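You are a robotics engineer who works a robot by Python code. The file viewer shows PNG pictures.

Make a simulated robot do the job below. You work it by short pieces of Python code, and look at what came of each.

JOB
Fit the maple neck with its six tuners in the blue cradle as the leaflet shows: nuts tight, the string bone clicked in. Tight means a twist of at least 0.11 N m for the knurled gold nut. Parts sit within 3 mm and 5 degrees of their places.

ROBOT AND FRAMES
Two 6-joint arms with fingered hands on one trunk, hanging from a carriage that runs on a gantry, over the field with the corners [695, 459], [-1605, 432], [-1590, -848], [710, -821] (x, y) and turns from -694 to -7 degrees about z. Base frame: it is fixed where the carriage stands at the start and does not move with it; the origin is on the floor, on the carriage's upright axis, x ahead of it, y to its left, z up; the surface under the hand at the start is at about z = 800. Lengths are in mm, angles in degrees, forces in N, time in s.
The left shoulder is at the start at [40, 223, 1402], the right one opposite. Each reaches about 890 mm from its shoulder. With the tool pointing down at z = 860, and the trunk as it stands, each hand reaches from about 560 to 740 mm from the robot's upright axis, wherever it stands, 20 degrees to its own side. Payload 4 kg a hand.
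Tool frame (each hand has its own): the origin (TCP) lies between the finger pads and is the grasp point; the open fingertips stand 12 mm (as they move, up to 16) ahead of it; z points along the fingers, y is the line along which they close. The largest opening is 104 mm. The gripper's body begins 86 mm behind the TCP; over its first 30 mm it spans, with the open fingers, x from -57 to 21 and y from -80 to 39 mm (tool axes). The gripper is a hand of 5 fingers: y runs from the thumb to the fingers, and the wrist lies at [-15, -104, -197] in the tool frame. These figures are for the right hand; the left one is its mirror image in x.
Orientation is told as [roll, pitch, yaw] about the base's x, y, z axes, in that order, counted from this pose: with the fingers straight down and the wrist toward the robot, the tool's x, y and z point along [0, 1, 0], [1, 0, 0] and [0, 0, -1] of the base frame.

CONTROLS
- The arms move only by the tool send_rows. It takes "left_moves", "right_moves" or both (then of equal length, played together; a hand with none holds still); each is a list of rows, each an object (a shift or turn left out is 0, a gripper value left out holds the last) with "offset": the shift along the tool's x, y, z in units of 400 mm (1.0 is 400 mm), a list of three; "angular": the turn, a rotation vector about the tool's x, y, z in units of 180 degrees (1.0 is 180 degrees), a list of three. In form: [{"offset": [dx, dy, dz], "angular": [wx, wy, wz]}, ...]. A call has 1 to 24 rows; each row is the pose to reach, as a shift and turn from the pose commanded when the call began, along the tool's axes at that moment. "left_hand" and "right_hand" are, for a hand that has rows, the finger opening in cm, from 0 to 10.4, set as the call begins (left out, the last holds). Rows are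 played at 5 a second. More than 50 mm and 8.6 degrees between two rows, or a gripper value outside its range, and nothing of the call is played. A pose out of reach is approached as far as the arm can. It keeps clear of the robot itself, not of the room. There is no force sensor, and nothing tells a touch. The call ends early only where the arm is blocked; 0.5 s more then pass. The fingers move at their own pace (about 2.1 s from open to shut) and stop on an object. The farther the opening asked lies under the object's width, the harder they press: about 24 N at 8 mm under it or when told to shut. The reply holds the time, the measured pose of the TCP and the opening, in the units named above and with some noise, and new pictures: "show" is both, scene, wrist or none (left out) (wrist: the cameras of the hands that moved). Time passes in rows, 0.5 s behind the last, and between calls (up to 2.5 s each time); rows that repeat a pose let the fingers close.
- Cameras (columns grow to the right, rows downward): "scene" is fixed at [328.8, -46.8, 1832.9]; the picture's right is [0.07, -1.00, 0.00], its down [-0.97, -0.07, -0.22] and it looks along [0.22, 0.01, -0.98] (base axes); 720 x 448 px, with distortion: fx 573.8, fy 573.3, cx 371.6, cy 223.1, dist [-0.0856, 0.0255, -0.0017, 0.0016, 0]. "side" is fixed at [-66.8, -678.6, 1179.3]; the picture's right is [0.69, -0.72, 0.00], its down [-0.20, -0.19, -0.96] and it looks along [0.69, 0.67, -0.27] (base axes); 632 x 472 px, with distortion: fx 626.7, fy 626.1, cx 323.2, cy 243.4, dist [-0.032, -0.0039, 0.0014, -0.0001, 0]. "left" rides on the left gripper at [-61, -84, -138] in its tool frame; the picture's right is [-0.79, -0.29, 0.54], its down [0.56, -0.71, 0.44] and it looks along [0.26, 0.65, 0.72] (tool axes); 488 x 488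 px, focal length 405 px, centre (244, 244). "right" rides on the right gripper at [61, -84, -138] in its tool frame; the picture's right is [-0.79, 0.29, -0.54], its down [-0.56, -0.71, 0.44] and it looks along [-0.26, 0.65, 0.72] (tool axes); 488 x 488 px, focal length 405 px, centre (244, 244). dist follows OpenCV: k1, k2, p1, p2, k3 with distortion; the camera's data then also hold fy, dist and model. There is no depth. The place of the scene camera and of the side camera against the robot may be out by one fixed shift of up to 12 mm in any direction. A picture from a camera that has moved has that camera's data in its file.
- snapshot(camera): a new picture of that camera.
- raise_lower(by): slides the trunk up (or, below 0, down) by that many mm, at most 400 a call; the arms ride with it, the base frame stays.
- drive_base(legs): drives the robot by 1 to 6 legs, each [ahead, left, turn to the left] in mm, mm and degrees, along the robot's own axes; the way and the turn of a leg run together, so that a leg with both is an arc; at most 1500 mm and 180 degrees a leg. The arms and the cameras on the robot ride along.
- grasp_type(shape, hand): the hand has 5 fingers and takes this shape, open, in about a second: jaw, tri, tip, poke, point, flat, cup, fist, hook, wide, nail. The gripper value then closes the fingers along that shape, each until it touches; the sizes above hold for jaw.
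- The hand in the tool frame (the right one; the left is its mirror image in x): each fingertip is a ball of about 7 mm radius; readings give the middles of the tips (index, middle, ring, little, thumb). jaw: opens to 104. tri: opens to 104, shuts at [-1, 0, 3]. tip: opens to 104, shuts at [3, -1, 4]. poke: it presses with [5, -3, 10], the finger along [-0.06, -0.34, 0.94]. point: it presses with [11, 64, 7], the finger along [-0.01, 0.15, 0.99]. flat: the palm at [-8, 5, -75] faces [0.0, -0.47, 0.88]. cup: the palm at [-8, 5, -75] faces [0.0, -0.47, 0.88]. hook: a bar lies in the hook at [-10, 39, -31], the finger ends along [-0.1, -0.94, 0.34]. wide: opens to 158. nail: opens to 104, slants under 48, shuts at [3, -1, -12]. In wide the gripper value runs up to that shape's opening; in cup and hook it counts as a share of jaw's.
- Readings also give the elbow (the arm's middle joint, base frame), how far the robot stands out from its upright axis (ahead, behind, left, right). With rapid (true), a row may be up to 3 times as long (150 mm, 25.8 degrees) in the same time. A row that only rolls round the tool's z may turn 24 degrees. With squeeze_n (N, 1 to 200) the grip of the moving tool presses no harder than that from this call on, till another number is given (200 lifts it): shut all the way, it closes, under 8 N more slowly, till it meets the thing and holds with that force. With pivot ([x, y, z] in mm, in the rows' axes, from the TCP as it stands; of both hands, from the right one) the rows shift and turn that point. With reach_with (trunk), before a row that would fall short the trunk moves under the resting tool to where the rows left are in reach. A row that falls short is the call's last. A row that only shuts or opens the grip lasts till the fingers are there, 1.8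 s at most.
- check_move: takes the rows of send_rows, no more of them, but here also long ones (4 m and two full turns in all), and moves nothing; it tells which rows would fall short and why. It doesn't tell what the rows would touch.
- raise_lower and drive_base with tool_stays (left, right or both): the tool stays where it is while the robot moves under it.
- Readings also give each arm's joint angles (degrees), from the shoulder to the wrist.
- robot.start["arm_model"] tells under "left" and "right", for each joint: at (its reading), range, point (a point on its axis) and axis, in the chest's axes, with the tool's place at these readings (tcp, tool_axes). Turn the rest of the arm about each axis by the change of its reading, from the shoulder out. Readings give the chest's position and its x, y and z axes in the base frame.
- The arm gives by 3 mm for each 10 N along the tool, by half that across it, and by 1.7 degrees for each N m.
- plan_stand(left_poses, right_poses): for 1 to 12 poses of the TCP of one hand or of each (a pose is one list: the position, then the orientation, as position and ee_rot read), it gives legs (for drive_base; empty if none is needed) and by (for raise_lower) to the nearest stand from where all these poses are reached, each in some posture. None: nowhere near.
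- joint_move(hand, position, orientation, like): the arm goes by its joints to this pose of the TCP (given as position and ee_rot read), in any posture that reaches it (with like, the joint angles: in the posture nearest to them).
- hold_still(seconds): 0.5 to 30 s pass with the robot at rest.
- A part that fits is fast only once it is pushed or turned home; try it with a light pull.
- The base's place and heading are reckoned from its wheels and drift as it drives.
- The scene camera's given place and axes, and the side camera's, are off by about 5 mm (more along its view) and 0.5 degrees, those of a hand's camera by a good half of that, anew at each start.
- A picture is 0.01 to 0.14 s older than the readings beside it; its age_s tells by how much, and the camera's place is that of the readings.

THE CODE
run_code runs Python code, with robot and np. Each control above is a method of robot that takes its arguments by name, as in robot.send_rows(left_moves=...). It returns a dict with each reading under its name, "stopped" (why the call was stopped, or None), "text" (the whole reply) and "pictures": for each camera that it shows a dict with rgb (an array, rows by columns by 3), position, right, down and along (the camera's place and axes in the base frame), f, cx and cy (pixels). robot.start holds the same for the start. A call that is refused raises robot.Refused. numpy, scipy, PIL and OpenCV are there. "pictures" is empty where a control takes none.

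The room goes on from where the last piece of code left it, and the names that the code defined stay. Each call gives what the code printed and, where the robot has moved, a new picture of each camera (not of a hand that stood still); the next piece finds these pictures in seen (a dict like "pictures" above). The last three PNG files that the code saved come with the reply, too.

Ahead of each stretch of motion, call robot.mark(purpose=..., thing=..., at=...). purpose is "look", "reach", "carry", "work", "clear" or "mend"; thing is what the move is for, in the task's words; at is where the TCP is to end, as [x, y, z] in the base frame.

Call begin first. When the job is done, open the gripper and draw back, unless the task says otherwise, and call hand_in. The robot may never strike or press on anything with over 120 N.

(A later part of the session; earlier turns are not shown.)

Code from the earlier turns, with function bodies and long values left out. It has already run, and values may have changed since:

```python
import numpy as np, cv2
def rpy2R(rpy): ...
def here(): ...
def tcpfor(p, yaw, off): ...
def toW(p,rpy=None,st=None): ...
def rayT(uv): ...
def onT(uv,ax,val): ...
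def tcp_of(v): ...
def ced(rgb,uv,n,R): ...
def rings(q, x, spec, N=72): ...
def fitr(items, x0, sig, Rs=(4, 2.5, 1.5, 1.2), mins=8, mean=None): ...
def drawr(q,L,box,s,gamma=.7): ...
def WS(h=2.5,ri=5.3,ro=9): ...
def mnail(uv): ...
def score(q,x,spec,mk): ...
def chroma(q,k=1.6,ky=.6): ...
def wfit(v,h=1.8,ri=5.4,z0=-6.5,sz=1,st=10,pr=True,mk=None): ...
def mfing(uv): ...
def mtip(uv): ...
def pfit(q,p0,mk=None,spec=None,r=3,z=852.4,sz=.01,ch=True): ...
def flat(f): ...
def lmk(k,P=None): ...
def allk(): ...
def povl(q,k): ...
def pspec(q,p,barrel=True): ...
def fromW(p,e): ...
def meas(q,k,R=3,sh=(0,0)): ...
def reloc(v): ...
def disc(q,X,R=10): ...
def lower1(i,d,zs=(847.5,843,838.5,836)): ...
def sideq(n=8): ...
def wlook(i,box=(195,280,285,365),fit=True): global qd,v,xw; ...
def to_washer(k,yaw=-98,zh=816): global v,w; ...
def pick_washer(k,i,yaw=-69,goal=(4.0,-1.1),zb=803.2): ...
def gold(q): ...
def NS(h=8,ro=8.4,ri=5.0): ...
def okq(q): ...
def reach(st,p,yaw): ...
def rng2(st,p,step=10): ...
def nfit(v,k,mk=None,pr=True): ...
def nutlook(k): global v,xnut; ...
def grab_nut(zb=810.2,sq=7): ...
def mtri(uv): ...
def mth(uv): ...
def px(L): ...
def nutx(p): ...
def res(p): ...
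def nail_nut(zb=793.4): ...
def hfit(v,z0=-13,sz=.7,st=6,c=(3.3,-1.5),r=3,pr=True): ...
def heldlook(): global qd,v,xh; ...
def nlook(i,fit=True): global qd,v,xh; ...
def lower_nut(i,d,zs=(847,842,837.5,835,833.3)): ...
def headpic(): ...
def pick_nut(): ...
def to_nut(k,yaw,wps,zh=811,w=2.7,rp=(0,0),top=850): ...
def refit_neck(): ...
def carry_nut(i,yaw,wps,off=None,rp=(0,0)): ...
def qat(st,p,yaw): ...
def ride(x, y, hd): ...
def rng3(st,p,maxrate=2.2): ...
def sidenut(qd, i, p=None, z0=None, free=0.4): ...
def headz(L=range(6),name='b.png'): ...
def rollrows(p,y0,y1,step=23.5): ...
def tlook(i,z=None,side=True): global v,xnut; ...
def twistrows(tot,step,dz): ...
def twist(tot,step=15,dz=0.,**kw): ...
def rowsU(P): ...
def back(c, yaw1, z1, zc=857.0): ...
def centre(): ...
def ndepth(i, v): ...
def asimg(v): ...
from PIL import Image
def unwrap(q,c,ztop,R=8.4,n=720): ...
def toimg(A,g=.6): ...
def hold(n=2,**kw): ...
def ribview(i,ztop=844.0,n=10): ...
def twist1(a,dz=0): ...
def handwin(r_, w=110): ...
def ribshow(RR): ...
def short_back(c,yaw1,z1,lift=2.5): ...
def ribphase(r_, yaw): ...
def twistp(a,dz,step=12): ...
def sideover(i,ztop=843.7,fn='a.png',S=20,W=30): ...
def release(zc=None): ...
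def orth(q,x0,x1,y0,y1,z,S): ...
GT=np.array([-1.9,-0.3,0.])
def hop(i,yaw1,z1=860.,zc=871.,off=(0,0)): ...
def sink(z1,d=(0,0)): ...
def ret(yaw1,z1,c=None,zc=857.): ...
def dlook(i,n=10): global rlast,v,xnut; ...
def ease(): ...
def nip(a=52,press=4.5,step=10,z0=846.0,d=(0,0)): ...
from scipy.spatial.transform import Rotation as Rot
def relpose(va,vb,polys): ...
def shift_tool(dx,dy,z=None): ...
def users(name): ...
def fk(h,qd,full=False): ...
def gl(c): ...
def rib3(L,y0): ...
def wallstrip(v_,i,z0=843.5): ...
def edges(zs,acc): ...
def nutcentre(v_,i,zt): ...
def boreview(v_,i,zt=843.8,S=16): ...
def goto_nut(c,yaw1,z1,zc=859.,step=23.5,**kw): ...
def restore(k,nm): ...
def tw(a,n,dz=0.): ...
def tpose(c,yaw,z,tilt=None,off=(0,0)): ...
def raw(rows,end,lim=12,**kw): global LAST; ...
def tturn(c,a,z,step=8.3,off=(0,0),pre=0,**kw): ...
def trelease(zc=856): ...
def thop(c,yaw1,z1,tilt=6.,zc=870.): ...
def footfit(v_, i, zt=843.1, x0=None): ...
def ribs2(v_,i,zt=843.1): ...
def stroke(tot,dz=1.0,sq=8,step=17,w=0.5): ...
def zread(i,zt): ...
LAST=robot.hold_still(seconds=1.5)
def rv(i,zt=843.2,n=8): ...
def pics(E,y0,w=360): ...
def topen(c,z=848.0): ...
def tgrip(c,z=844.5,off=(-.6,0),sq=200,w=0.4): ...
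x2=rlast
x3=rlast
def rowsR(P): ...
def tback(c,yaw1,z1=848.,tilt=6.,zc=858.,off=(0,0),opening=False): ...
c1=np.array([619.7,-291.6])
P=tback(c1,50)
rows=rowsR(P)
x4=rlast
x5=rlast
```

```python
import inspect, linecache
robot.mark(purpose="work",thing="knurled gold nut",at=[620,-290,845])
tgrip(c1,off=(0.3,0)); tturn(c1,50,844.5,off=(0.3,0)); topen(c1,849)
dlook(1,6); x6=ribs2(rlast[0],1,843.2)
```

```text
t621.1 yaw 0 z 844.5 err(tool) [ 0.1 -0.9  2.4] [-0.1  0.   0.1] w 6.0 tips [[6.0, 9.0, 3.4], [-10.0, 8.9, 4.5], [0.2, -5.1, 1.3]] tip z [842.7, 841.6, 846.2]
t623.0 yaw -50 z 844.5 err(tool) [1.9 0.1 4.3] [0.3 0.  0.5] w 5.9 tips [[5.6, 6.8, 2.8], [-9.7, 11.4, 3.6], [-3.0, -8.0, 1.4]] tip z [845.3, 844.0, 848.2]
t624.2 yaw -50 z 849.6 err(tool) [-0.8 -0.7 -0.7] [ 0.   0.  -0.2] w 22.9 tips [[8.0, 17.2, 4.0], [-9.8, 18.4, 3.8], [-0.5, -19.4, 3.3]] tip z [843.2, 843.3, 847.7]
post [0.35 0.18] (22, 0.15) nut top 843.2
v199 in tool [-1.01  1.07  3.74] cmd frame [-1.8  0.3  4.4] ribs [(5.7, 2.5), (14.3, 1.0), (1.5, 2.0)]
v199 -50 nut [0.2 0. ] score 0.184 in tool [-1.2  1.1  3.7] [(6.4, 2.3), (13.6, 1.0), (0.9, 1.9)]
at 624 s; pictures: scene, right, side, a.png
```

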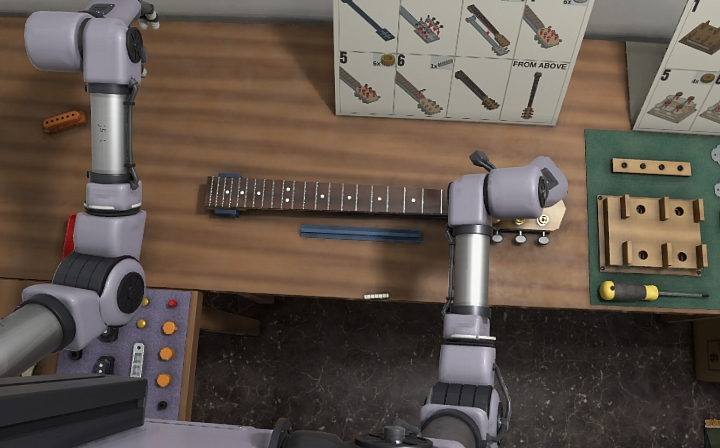

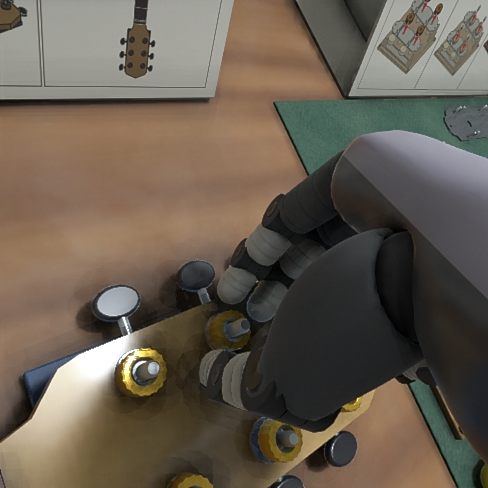

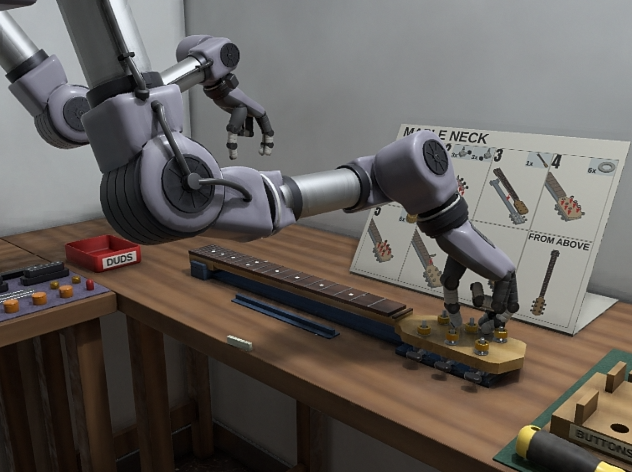

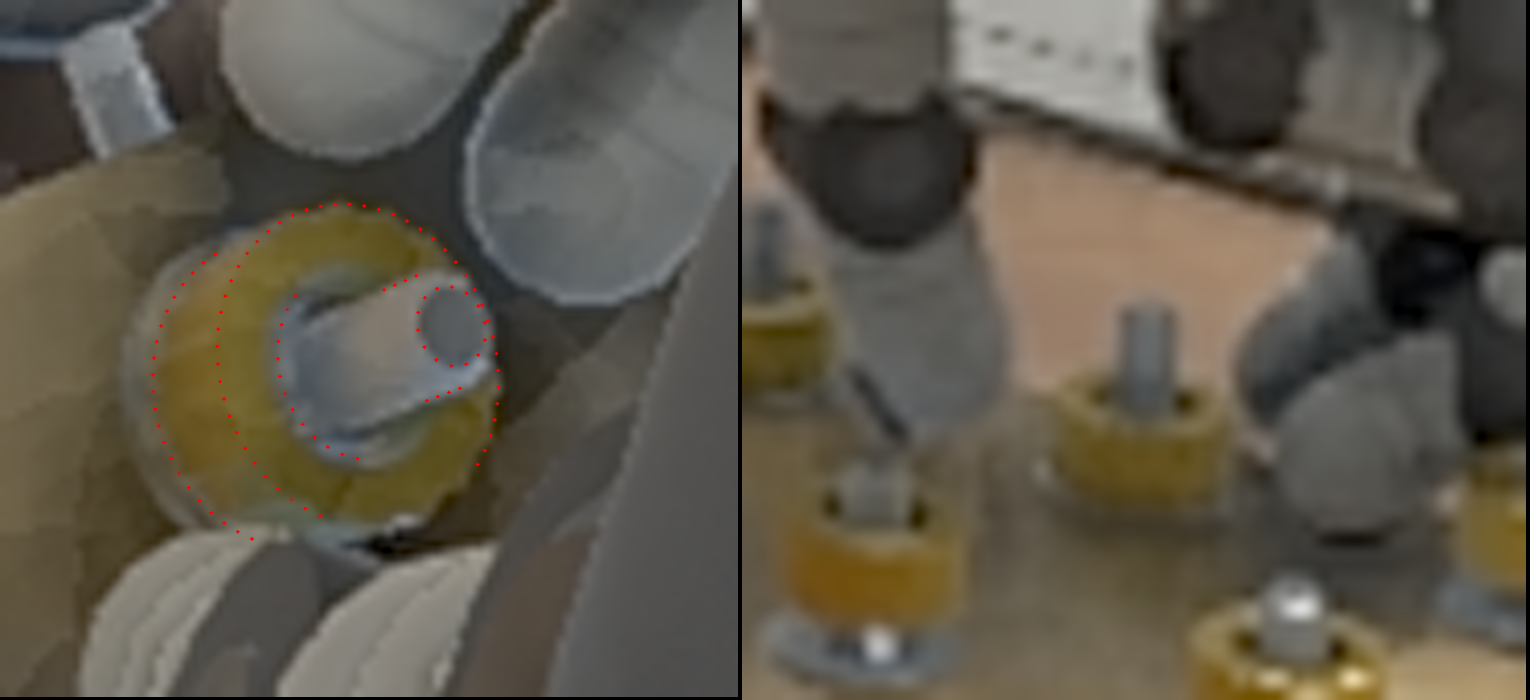

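```python
robot.mark(purpose="work",thing="knurled gold nut",at=[620,-290,845])
P=tback(c1,30); raw(rowsR(P),P[-1])
tgrip(c1,off=(0.3,0)); tturn(c1,80,844.5,step=13.4,off=(0.3,0),rapid=True); topen(c1,849)
dlook(1,6); x7=ribs2(rlast[0],1,843.2)
```

```text
t626.3 yaw 30 z 848.0 err(tool) [-0.4 -0.3  0.6] [-0.2  0.1 -0.1] w 23.7 tips [[8.0, 17.2, 4.0], [-9.7, 18.2, 3.7], [-0.5, -19.4, 3.3]] tip z [842.8, 843.0, 847.3]
t628.6 yaw 30 z 844.5 err(tool) [0.2 1.1 3.8] [-0.1  0.  -0.2] w 7.6 tips [[6.2, 8.0, 2.8], [-11.0, 9.6, 3.5], [0.3, -7.8, 0.9]] tip z [844.6, 843.7, 848.1]
t630.3 yaw -50 z 844.5 err(tool) [4.4 1.4 3. ] [ 0.4 -0.1  0.3] w 5.6 tips [[5.6, 3.4, 1.9], [-10.4, 11.6, 4.0], [-2.1, -7.3, 1.2]] tip z [845.1, 842.1, 846.9]
t631.6 yaw -50 z 849.5 err(tool) [-0.8 -1.1 -0.9] [-0.2  0.   0. ] w 25.6 tips [[6.5, 21.0, 3.5], [-10.1, 19.2, 4.6], [-0.2, -20.6, 2.7]] tip z [843.0, 842.1, 848.2]
post [0.16 0.12] (23, 0.15) nut top 843.4
v200 in tool [-2.08  1.96  4.11] cmd frame [-2.9  0.8  5. ] ribs [(1.7, 2.4), (3.6, 0.6), (15.3, 2.3)]
v200 -50 nut [ 0.  -0.1] score 0.198 in tool [-2.3  2.   4.3] [(1.8, 2.3), (3.3, 0.6), (14.5, 2.5)]
at 632 s; pictures: scene, side, a.png
```

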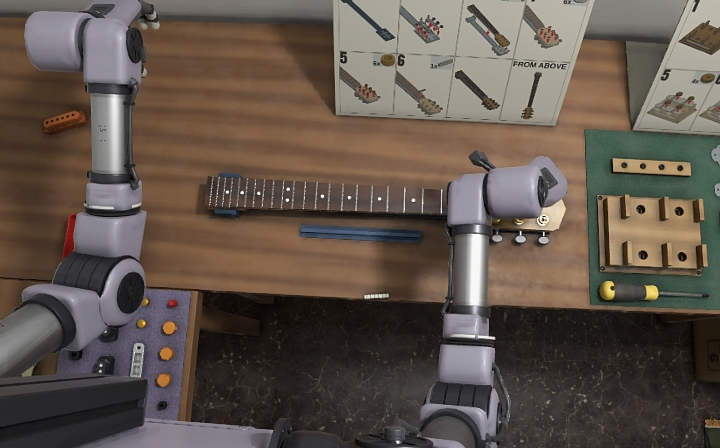

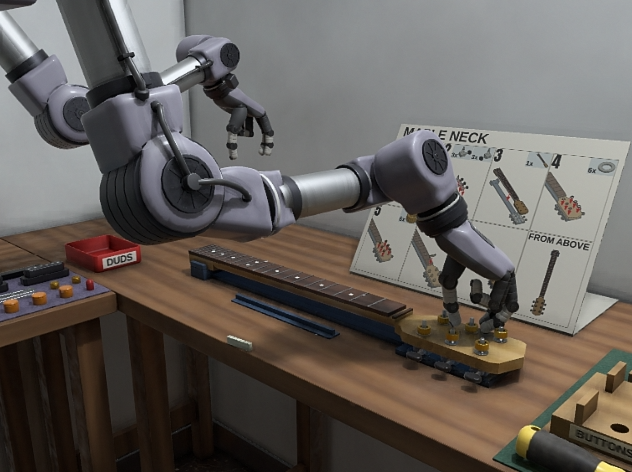

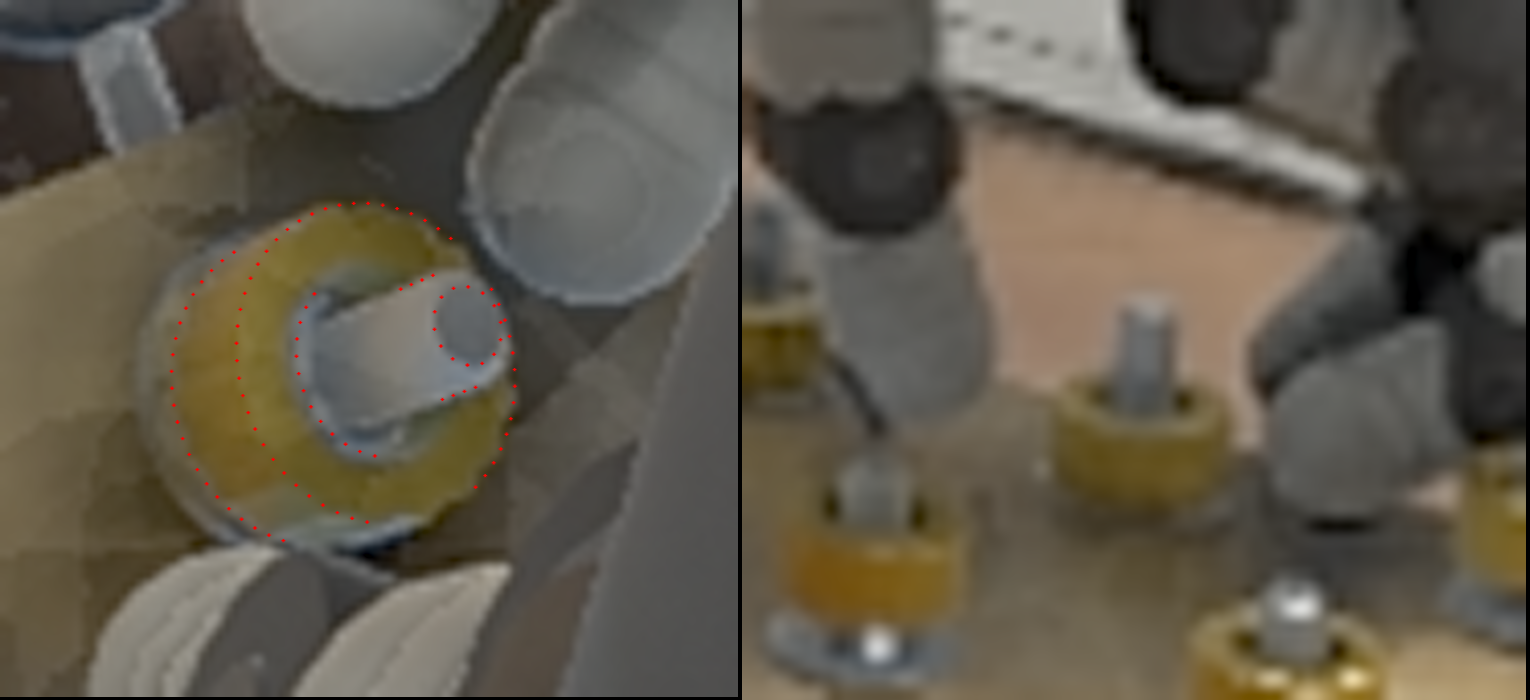

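```python
from PIL import Image
ims=[]
for x in (x5,x6,x7):
    U=x[2].astype(np.float32); g=U.sum(2); 
    from scipy.ndimage import gaussian_filter1d
    hp=g-gaussian_filter1d(g,14,axis=1,mode='wrap')
    a=np.clip(128+hp*7,0,255); a=np.dstack([a]*3)
    b=np.clip((U/255)**.6*300,0,255)
    ims+= [b,a]
im=np.vstack(ims).astype(np.uint8); Image.fromarray(im).resize((1440,int(im.shape[0]*1.6)),Image.BICUBIC).save('b.png')
```

```text
code264:8: RuntimeWarning: invalid value encountered in power
  b=np.clip((U/255)**.6*300,0,255)
code264:10: RuntimeWarning: invalid value encountered in cast
  im=np.vstack(ims).astype(np.uint8); Image.fromarray(im).resize((1440,int(im.shape[0]*1.6)),Image.BICUBIC).save('b.png')
at 632 s; pictures: b.png
```

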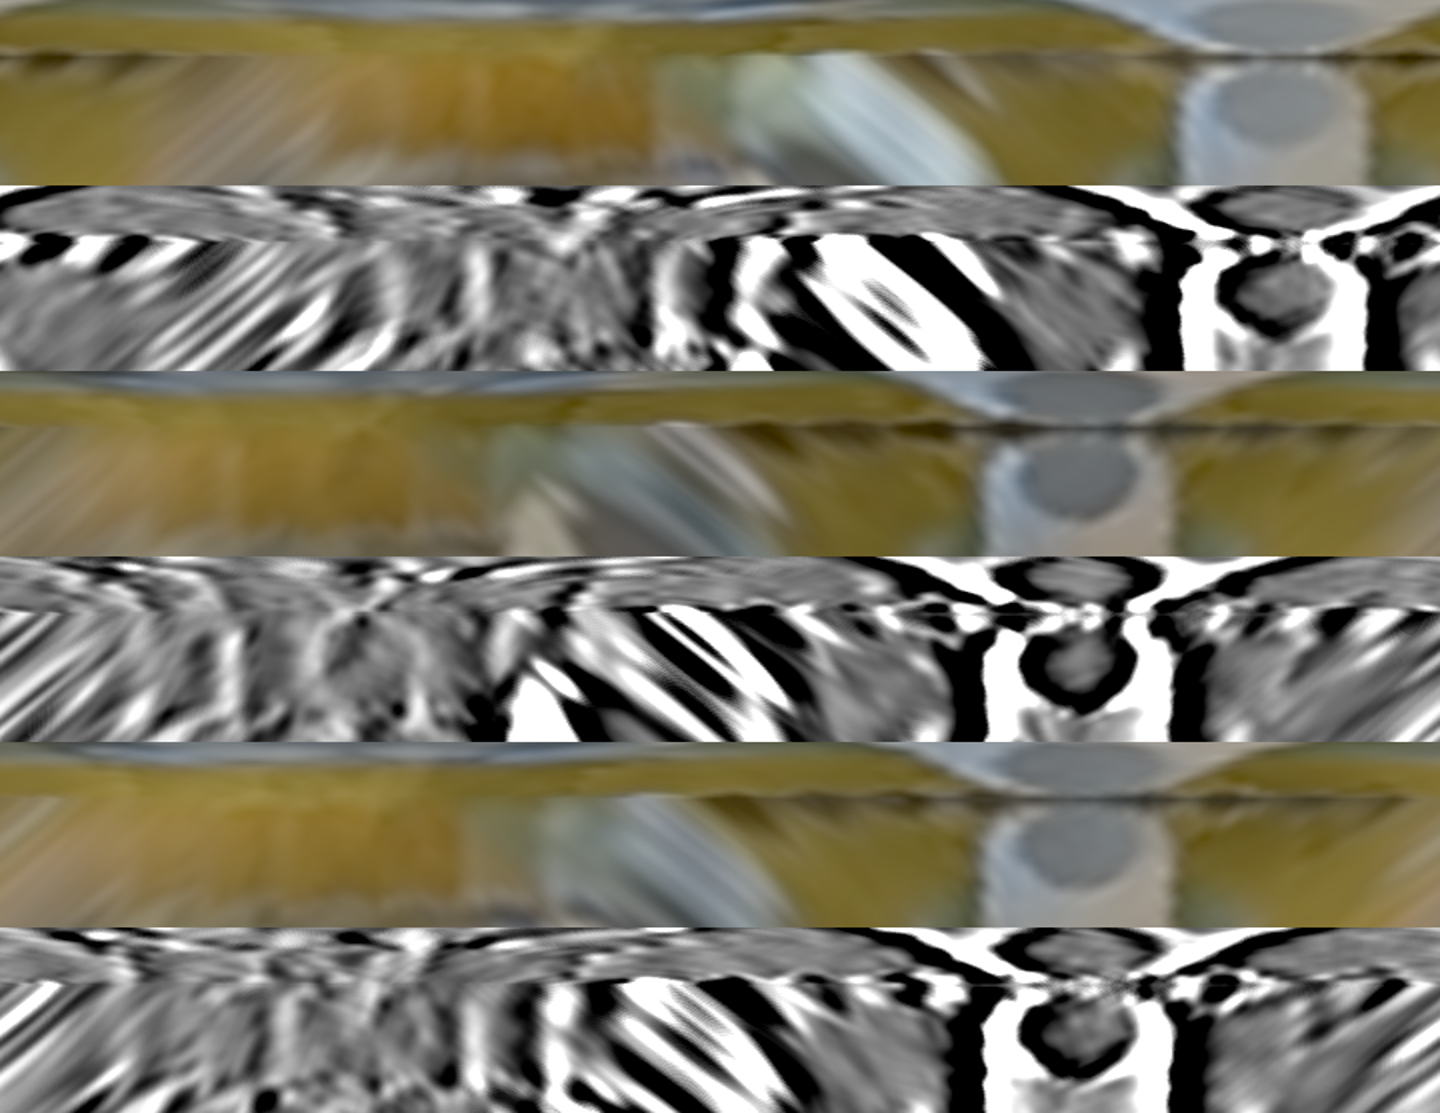

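```python
def tfast(c,a,z=844.5,off0=(.3,0),off1=(1.5,0),step=25.,**kw):
    g=here(); n=int(np.ceil(a/step)); P=[tpose(c,g[5]-a*k/n,z,off=np.array(off0)+(np.array(off1)-off0)*k/n) for k in range(1,n+1)]
    return raw(rowsR(P),P[-1],rapid=True,**kw)
robot.mark(purpose="work",thing="knurled gold nut",at=[620,-290,845])
P=tback(c1,25); raw(rowsR(P),P[-1])
tgrip(c1,off=(0.3,0)); tfast(c1,75); 
g=here(); P=[tpose(c1,-50,z) for z in (849,849.3,849.5,849.5)]; raw(rowsR(P),P[-1],right_hand=2.2)
dlook(1,6); x8=ribs2(rlast[0],1,843.2)
```

```text
t633.6 yaw 25 z 848.0 err(tool) [-0.3  0.3  0.2] [0.2 0.1 0.1] w 23.6 tips [[6.9, 18.8, 4.1], [-10.5, 18.2, 4.0], [-0.2, -19.0, 2.9]] tip z [842.2, 842.3, 847.3]
t635.9 yaw 25 z 844.5 err(tool) [0.3 0.7 1.9] [0.2 0.1 0. ] w 7.5 tips [[5.7, 6.2, 3.0], [-9.7, 9.9, 3.9], [1.1, -8.0, -0.1]] tip z [842.7, 841.4, 847.2]
t637.0 yaw -50 z 844.5 err(tool) [1.  2.3 4.4] [ 0.5 -0.3  0.4] w 6.9 tips [[5.7, 6.2, 3.0], [-10.2, 10.1, 4.3], [-2.9, -8.3, 1.7]] tip z [845.0, 843.3, 847.8]
t638.3 yaw -50 z 849.5 err(tool) [-1.4  0.4 -1.6] [-0.1  0.1  0.1] w 22.8 tips [[7.0, 19.0, 4.6], [-10.8, 18.2, 4.6], [-1.4, -20.3, 2.4]] tip z [841.3, 841.4, 847.6]
post [-0.11  0.18] (21, 0.15) nut top 843.2
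v201 in tool [-1.99  0.86  3.44] cmd frame [-3.4  1.3  5. ] ribs [(18.6, 1.7), (1.2, 0.6), (14.4, 2.3)]
v201 -50 nut [-0.3  0.2] score 0.191 in tool [-2.1  0.7  3.5] [(18.3, 1.5), (0.2, 0.5), (13.0, 2.3)]
at 638 s; pictures: scene, side, a.png
```

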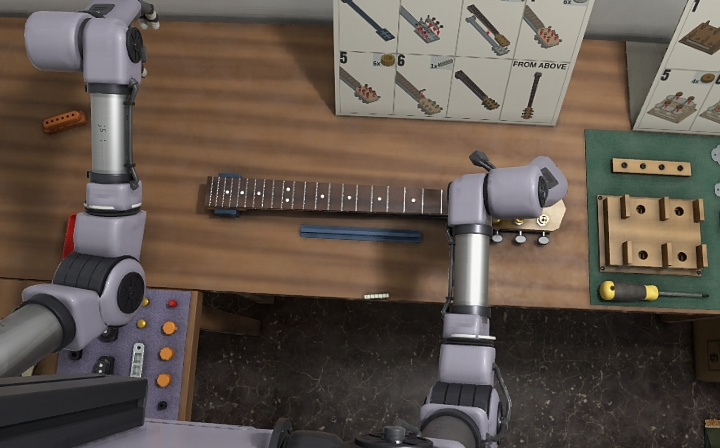

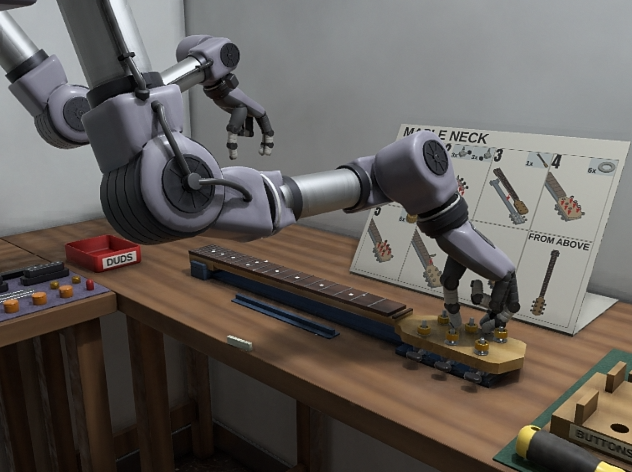

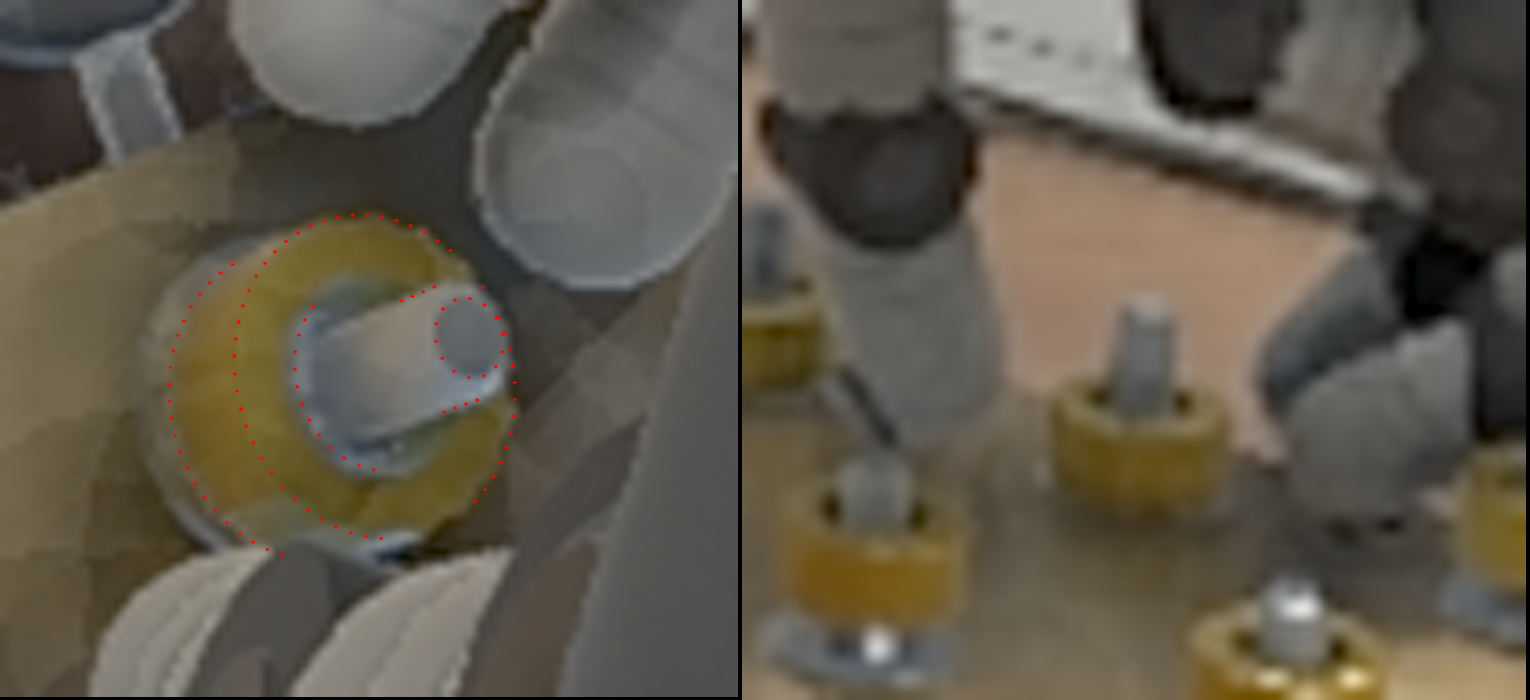

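```python
c2=lmk('q2')[:2]+[.2,-.3]
robot.mark(purpose="reach",thing="knurled gold nut",at=[float(c2[0]),float(c2[1]),850])
P=thop(c2,55,860.,tilt=0.)[:-2]; P.append(np.r_[tcpfor(np.r_[c2,0],55,GT)[:2],860,0,0,55]); print(np.round(P,1)); raw(rowsR(P),P[-1]); tlook(2)
```

```text
[[ 621.2 -290.4  861.5    0.     0.   -45. ]
 [ 621.2 -290.4  870.     0.     0.   -37. ]
 [ 620.6 -312.   870.     0.     0.   -28.7]
 [ 620.1 -333.7  870.     0.     0.   -20.4]
 [ 620.1 -333.7  870.     0.     0.     0.1]
 [ 620.1 -333.7  870.     0.     0.    20.5]
 [ 620.1 -333.7  870.     0.     0.    41. ]
 [ 618.5 -332.7  864.     0.     0.    48.5]
 [ 618.7 -332.4  860.     0.     0.    55. ]]
t640.7 yaw 55 z 860.0 err(tool) [-0.9 -0.3 -1.3] [-0.1  0.   0.3] w 22.8 tips [[7.5, 17.4, 4.1], [-10.2, 18.0, 4.7], [-0.4, -19.0, 3.1]] tip z [854.6, 854.0, 855.6]
v202 ['q0', 'q1', 'q3', 'q4', 'q5'] nut-post [ 0.06 -0.95] (34, 0.27) in tool [-2.13 -0.8  10.16] tcp-cmd [-0.06 -0.11 -2.25]
at 641 s; pictures: scene, right, side, a.png
```

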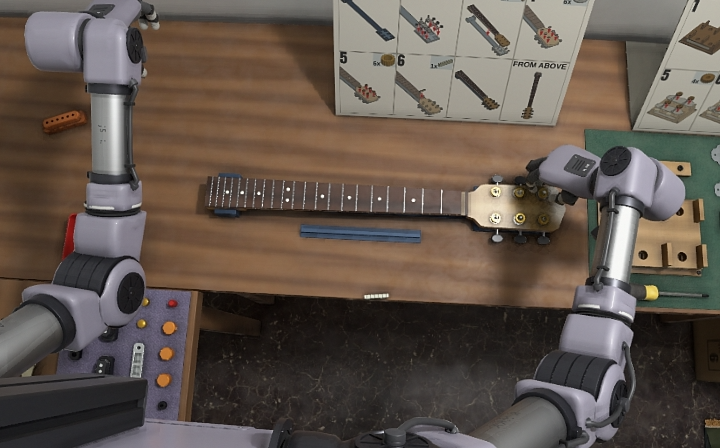

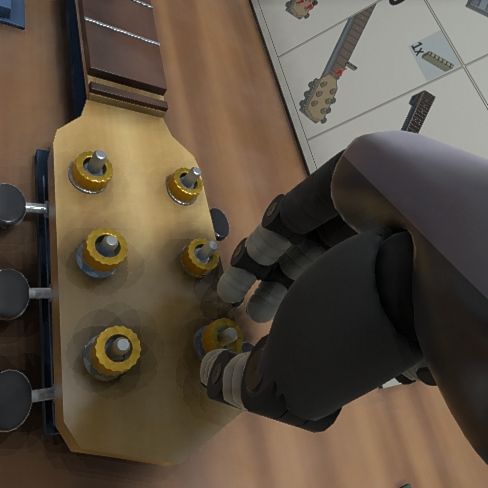

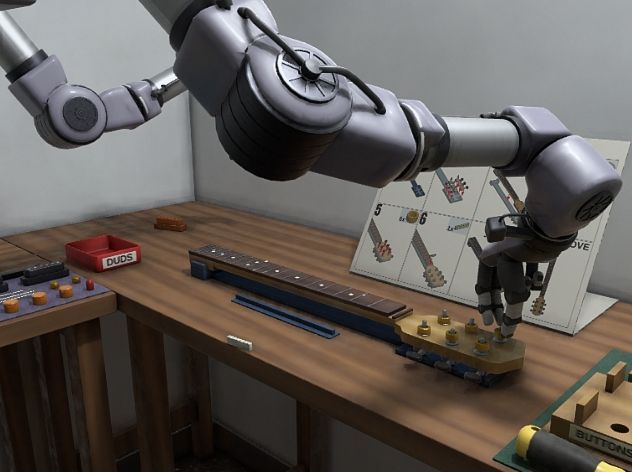

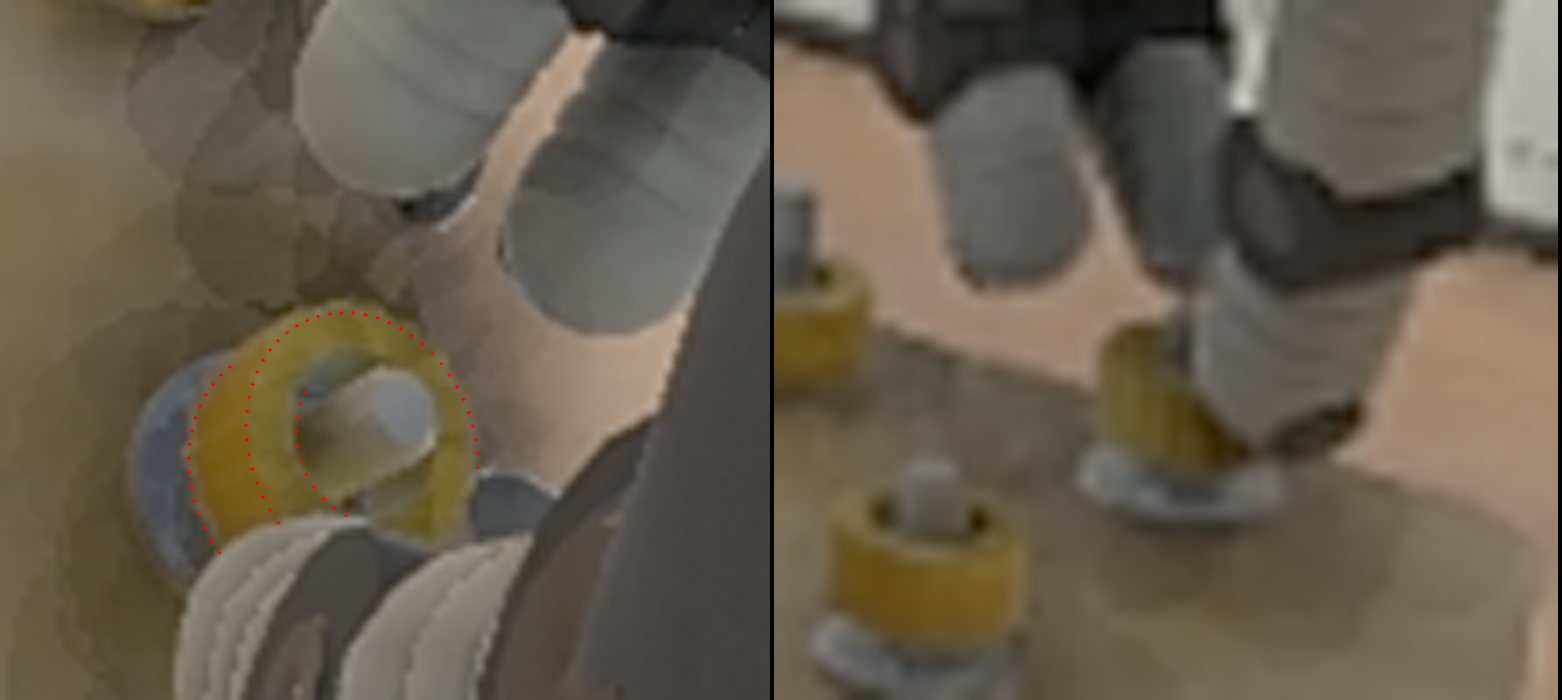

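```python
robot.mark(purpose="work",thing="knurled gold nut",at=[float(c2[0]),float(c2[1]),848.5])
sink(849.5); stroke(215,1.0); ret(55,848.8,c=c2); dlook(2,6)
```

```text
t641.6 yaw 55 z 849.5 err(tool) [-0.9 -1.1 -0.1] [-0.1  0.   0.2] w 22.8 tips [[7.5, 17.4, 4.1], [-10.2, 18.0, 4.7], [-0.4, -19.0, 3.1]] tip z [845.3, 844.7, 846.3]
t646.1 yaw -160 z 848.5 err(tool) [ 0.1 -0.1 -0.9] [ 0.2 -0.4 -0.1] w 10.4 tips [[5.8, 10.2, 4.4], [-9.7, 10.8, 4.1], [-0.1, -13.7, 2.7]] tip z [843.2, 843.5, 844.9]
t650.6 yaw 55 z 848.8 err(tool) [-1.1 -0.7 -1.3] [-0.1  0.1  0.3] w 22.6 tips [[7.5, 19.0, 2.8], [-10.1, 18.2, 4.8], [-0.2, -17.8, 2.9]] tip z [844.7, 842.7, 844.6]
post [-0.05  0.31] (27, 0.12) nut top 846.7
v203 in tool [-1.62 -0.72 -0.69] cmd frame [-2.7 -1.4  0.6] ribs [(5.8, 1.5), (13.3, 0.8), (2.8, 4.2)]
at 651 s; pictures: scene, right, side, a.png
```

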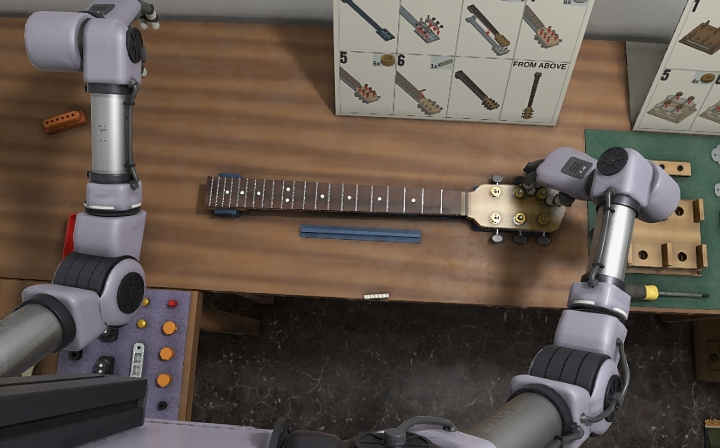

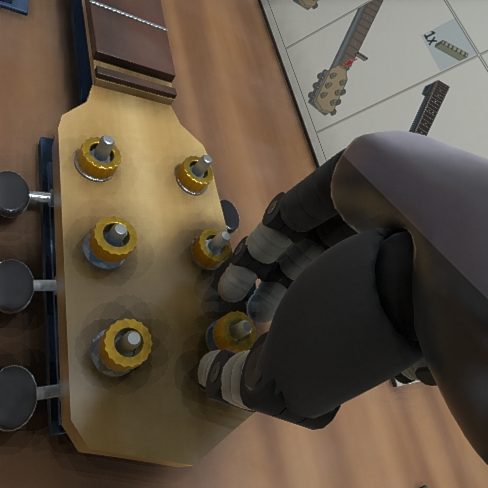

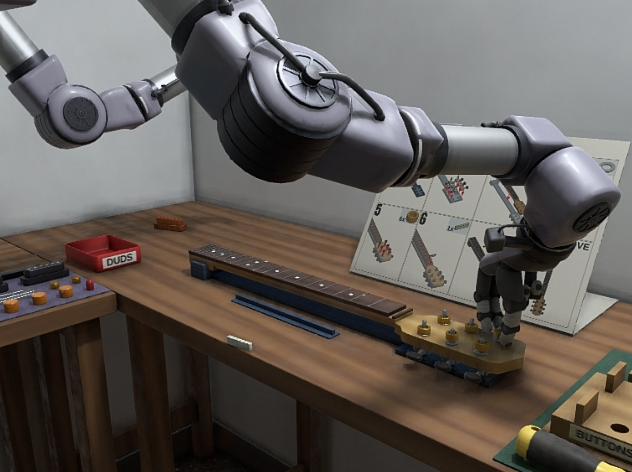

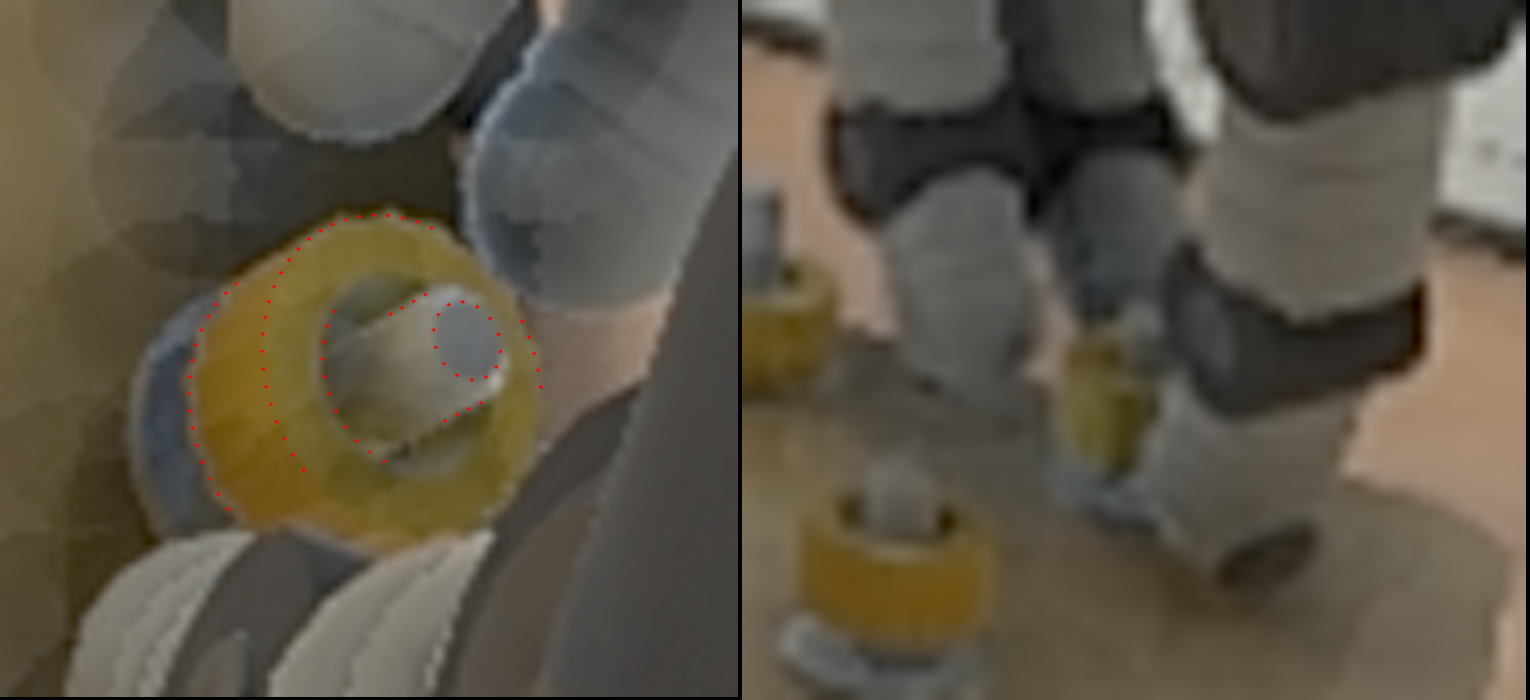

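```python
stroke(215,0.8); ret(55,848.6,c=c2); stroke(215,0.8); ret(55,848.4,c=c2); dlook(2,6)
```

```text
t655.0 yaw -160 z 848.0 err(tool) [ 2.2 -0.7 -0.6] [ 0.2 -0.3 -0.1] w 9.9 tips [[5.5, 9.5, 4.4], [-10.3, 12.3, 3.4], [0.1, -13.2, 3.8]] tip z [843.0, 844.0, 843.6]
t659.5 yaw 55 z 848.6 err(tool) [ 1.5 -0.3 -0.1] [0.1 0.1 0.2] w 22.1 tips [[6.9, 18.7, 3.3], [-10.5, 17.8, 4.0], [-0.2, -19.2, 3.5]] tip z [845.2, 844.5, 845.0]
t664.1 yaw -160 z 847.8 err(tool) [ 1.3  0.9 -0.3] [-0.1  0.  -0.1] w 13.4 tips [[6.2, 9.7, 3.2], [-10.6, 11.0, 2.1], [0.0, -13.9, 2.7]] tip z [844.3, 845.4, 844.8]
t668.6 yaw 55 z 848.4 err(tool) [-0.3  0.8 -1.2] [0.  0.2 0.2] w 22.8 tips [[7.4, 17.9, 3.4], [-10.2, 17.4, 4.0], [-1.0, -18.9, 3.4]] tip z [843.8, 843.2, 843.8]
post [0.16 0.25] (24, 0.21) nut top 844.9
v204 in tool [-1.99 -1.05  2.13] cmd frame [-2.3 -0.2  3.3] ribs [(19.1, 2.5), (8.2, 0.5), (16.8, 3.5)]
at 669 s; pictures: scene, side, a.png
```

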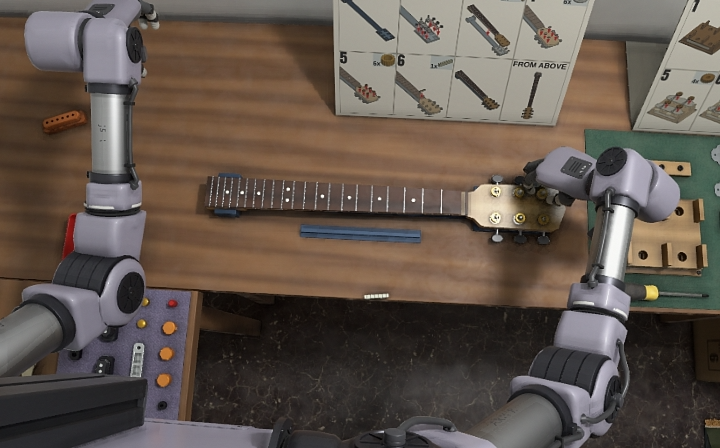

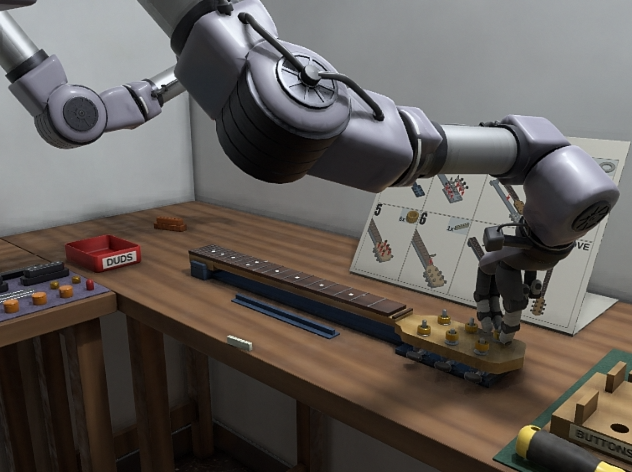

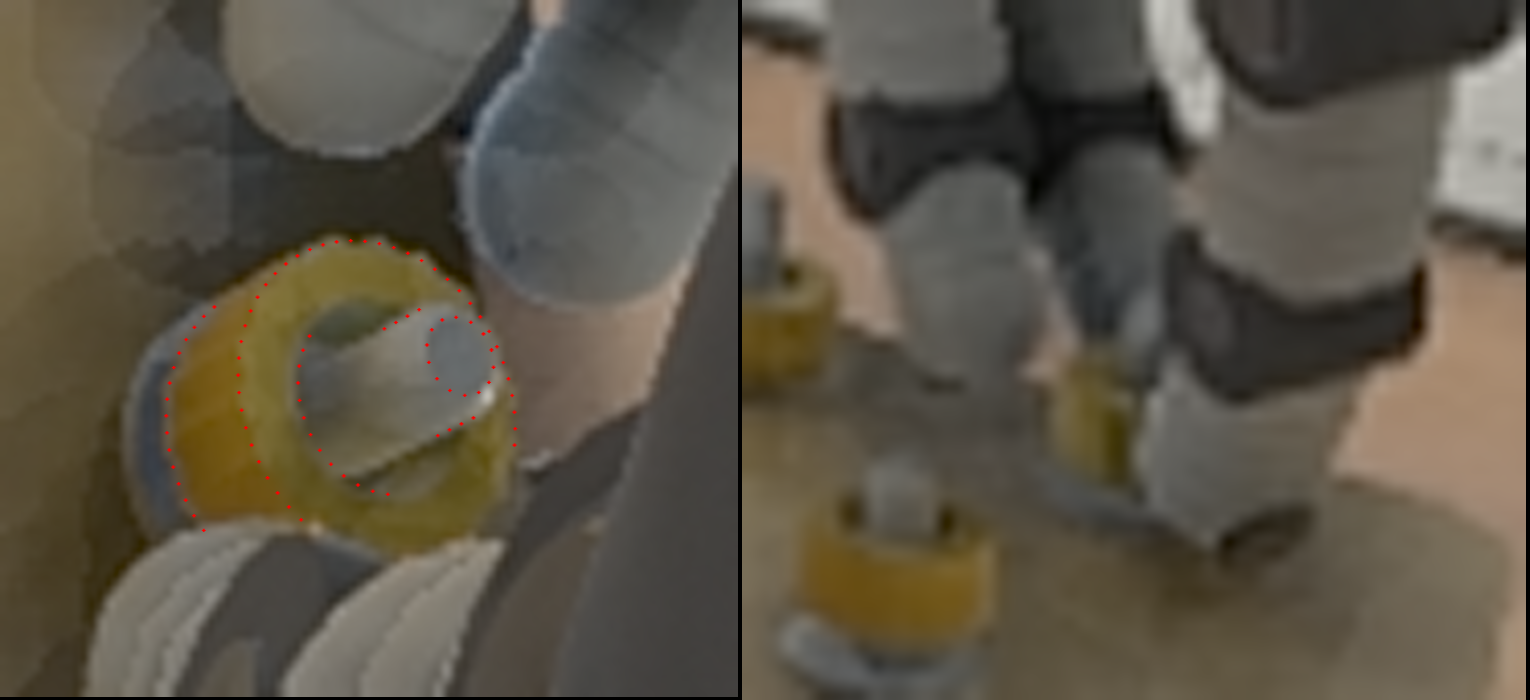

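```python
stroke(215,1.0); ret(55,847.8,c=c2); stroke(215,1.0)
P=tback(c2,50,opening=True); raw(rowsR(P),P[-1],right_hand=2.2); dlook(2,6); y0=ribs2(rlast[0],2,843.2)
```

```text
t673.3 yaw -160 z 847.4 err(tool) [ 0.6  0.3 -0.3] [0.2 0.2 0. ] w 12.4 tips [[7.1, 11.3, 3.0], [-10.8, 10.2, 4.8], [-1.2, -14.3, 1.4]] tip z [844.1, 842.3, 845.7]
t677.9 yaw 55 z 847.8 err(tool) [ 0.1 -0.9 -1.1] [ 0.  -0.1  0. ] w 22.0 tips [[6.8, 17.9, 3.7], [-9.4, 17.7, 4.6], [0.3, -19.0, 2.3]] tip z [843.0, 842.1, 844.4]
t682.2 yaw -160 z 846.8 err(tool) [1.4 0.4 0.1] [ 0.1 -0.2 -0.1] w 2.9 tips [[5.7, 7.6, 3.2], [-9.9, 9.0, 3.7], [0.2, -12.6, 3.1]] tip z [843.7, 843.2, 843.8]
t687.3 yaw 50 z 848.0 err(tool) [-0.8 -0.2 -0.8] [ 0.1 -0.1  0.1] w 21.4 tips [[6.9, 18.5, 3.7], [-10.3, 17.9, 4.3], [0.4, -18.5, 2.8]] tip z [841.6, 841.1, 846.3]
post [-0.33  0.42] (24, 0.19) nut top 843.4
v205 in tool [-0.19 -1.18  3.36] cmd frame [-1.  -1.4  4.2] ribs [(10.4, 2.5), (1.2, 0.5), (7.1, 3.3)]
v205 50 nut [-0.2  0.1] score 0.219 in tool [-0.5 -1.3  3.6] [(9.7, 1.7), (19.3, 0.6), (4.7, 3.2)]
at 691 s; pictures: scene, right, side, a.png
```

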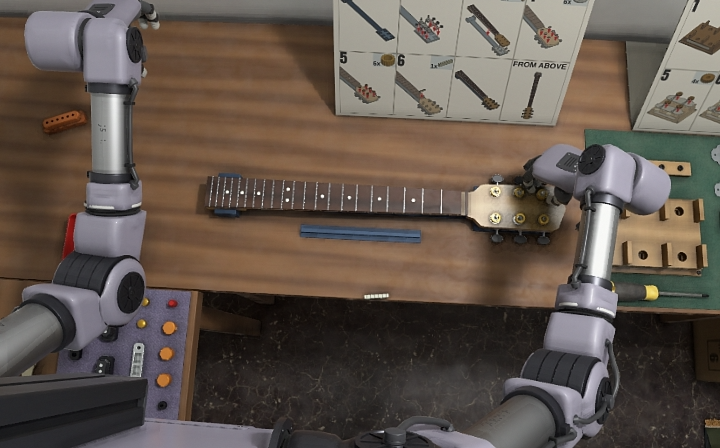

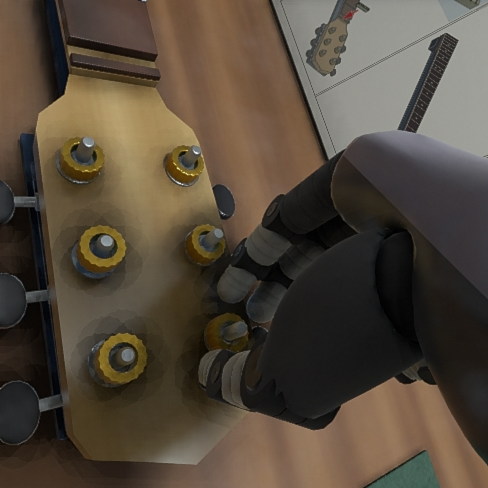

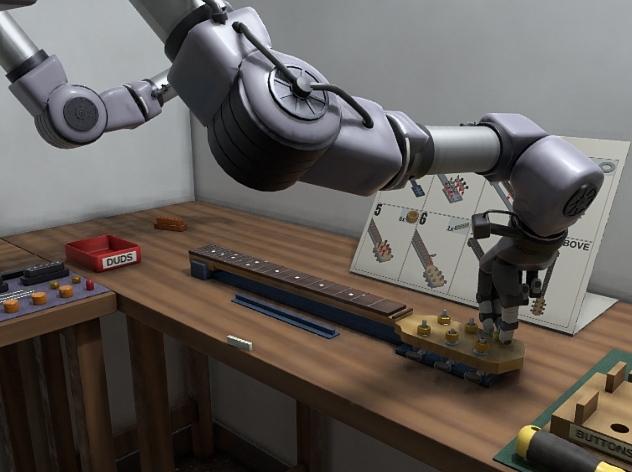

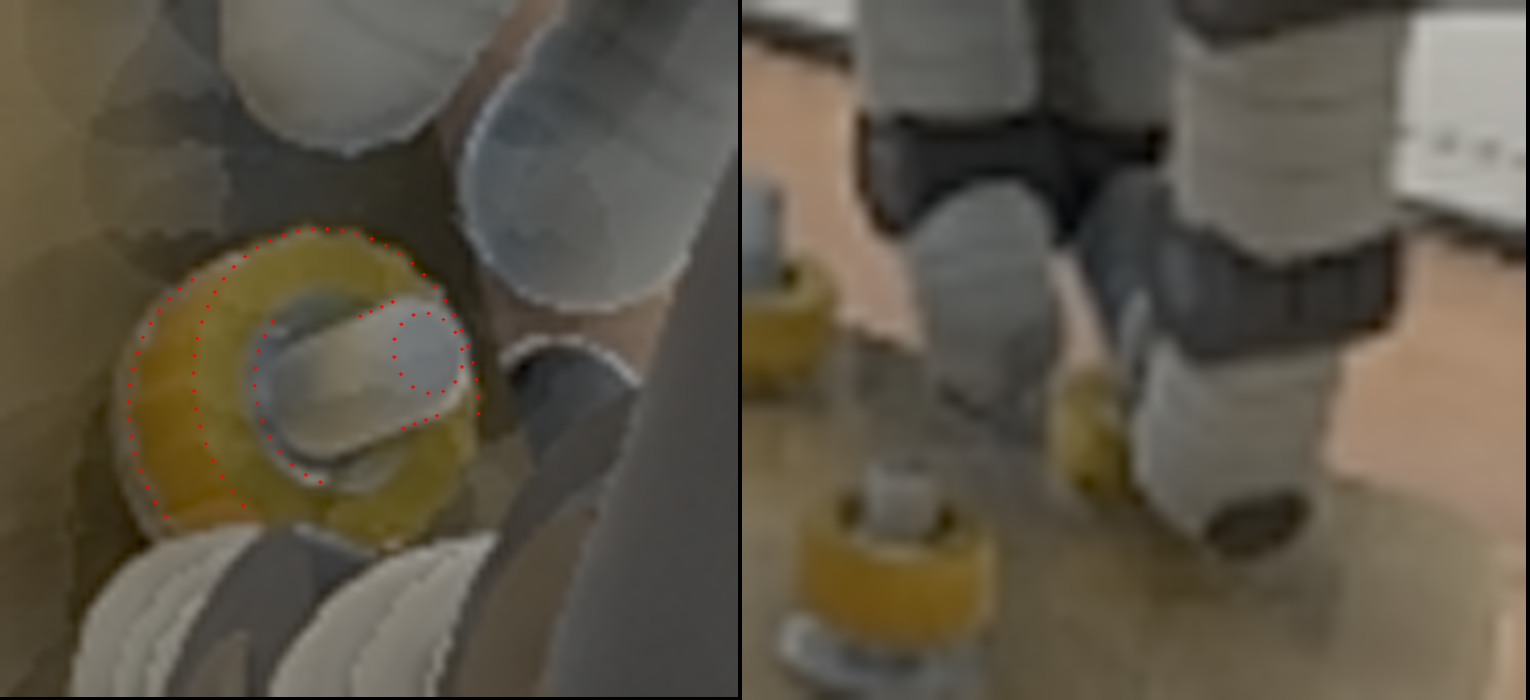

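```python
def topen2(c,z=849.3):
    g=here(); P=[tpose(c,g[5],zz) for zz in (z-.5,z-.2,z,z)]; return raw(rowsR(P),P[-1],right_hand=2.2)
c2=c2+[-.6,.1]
tgrip(c2,off=(0.3,0)); tfast(c2,100,step=16.7); topen2(c2); dlook(2,6); y1=ribs2(rlast[0],2,843.2)
```

```text
t696.1 yaw 50 z 844.5 err(tool) [-2.1 -0.6  2.9] [0.1 0.2 0.1] w 4.4 tips [[6.1, 9.4, 3.1], [-10.8, 7.9, 3.9], [0.4, -6.1, 1.8]] tip z [843.4, 842.8, 846.3]
t697.8 yaw -50 z 844.5 err(tool) [-0.8  3.4  4.2] [ 0.2 -0.2  0.2] w 3.9 tips [[6.1, 9.4, 3.1], [-10.8, 7.9, 3.9], [-1.7, -8.9, 1.8]] tip z [844.2, 843.6, 847.4]
t699.1 yaw -50 z 849.3 err(tool) [-1.  -0.1 -0.7] [0.  0.  0.2] w 22.5 tips [[7.1, 17.7, 4.4], [-10.5, 19.6, 4.8], [0.2, -21.5, 2.6]] tip z [842.4, 841.8, 848.3]
post [ 0.48 -0.81] (23, 0.15) nut top 843.1
v206 in tool [-2.36  2.19  5.53] cmd frame [-3.3  2.1  6.2] ribs [(10.3, 1.6), (9.6, 0.6), (4.8, 3.2)]
v206 -50 nut [ 0.2 -0.6] score 0.207 in tool [-2.4  1.8  5.5] [(9.4, 1.3), (7.9, 0.6), (2.5, 3.4)]
at 699 s; pictures: scene, right, side, a.png
```

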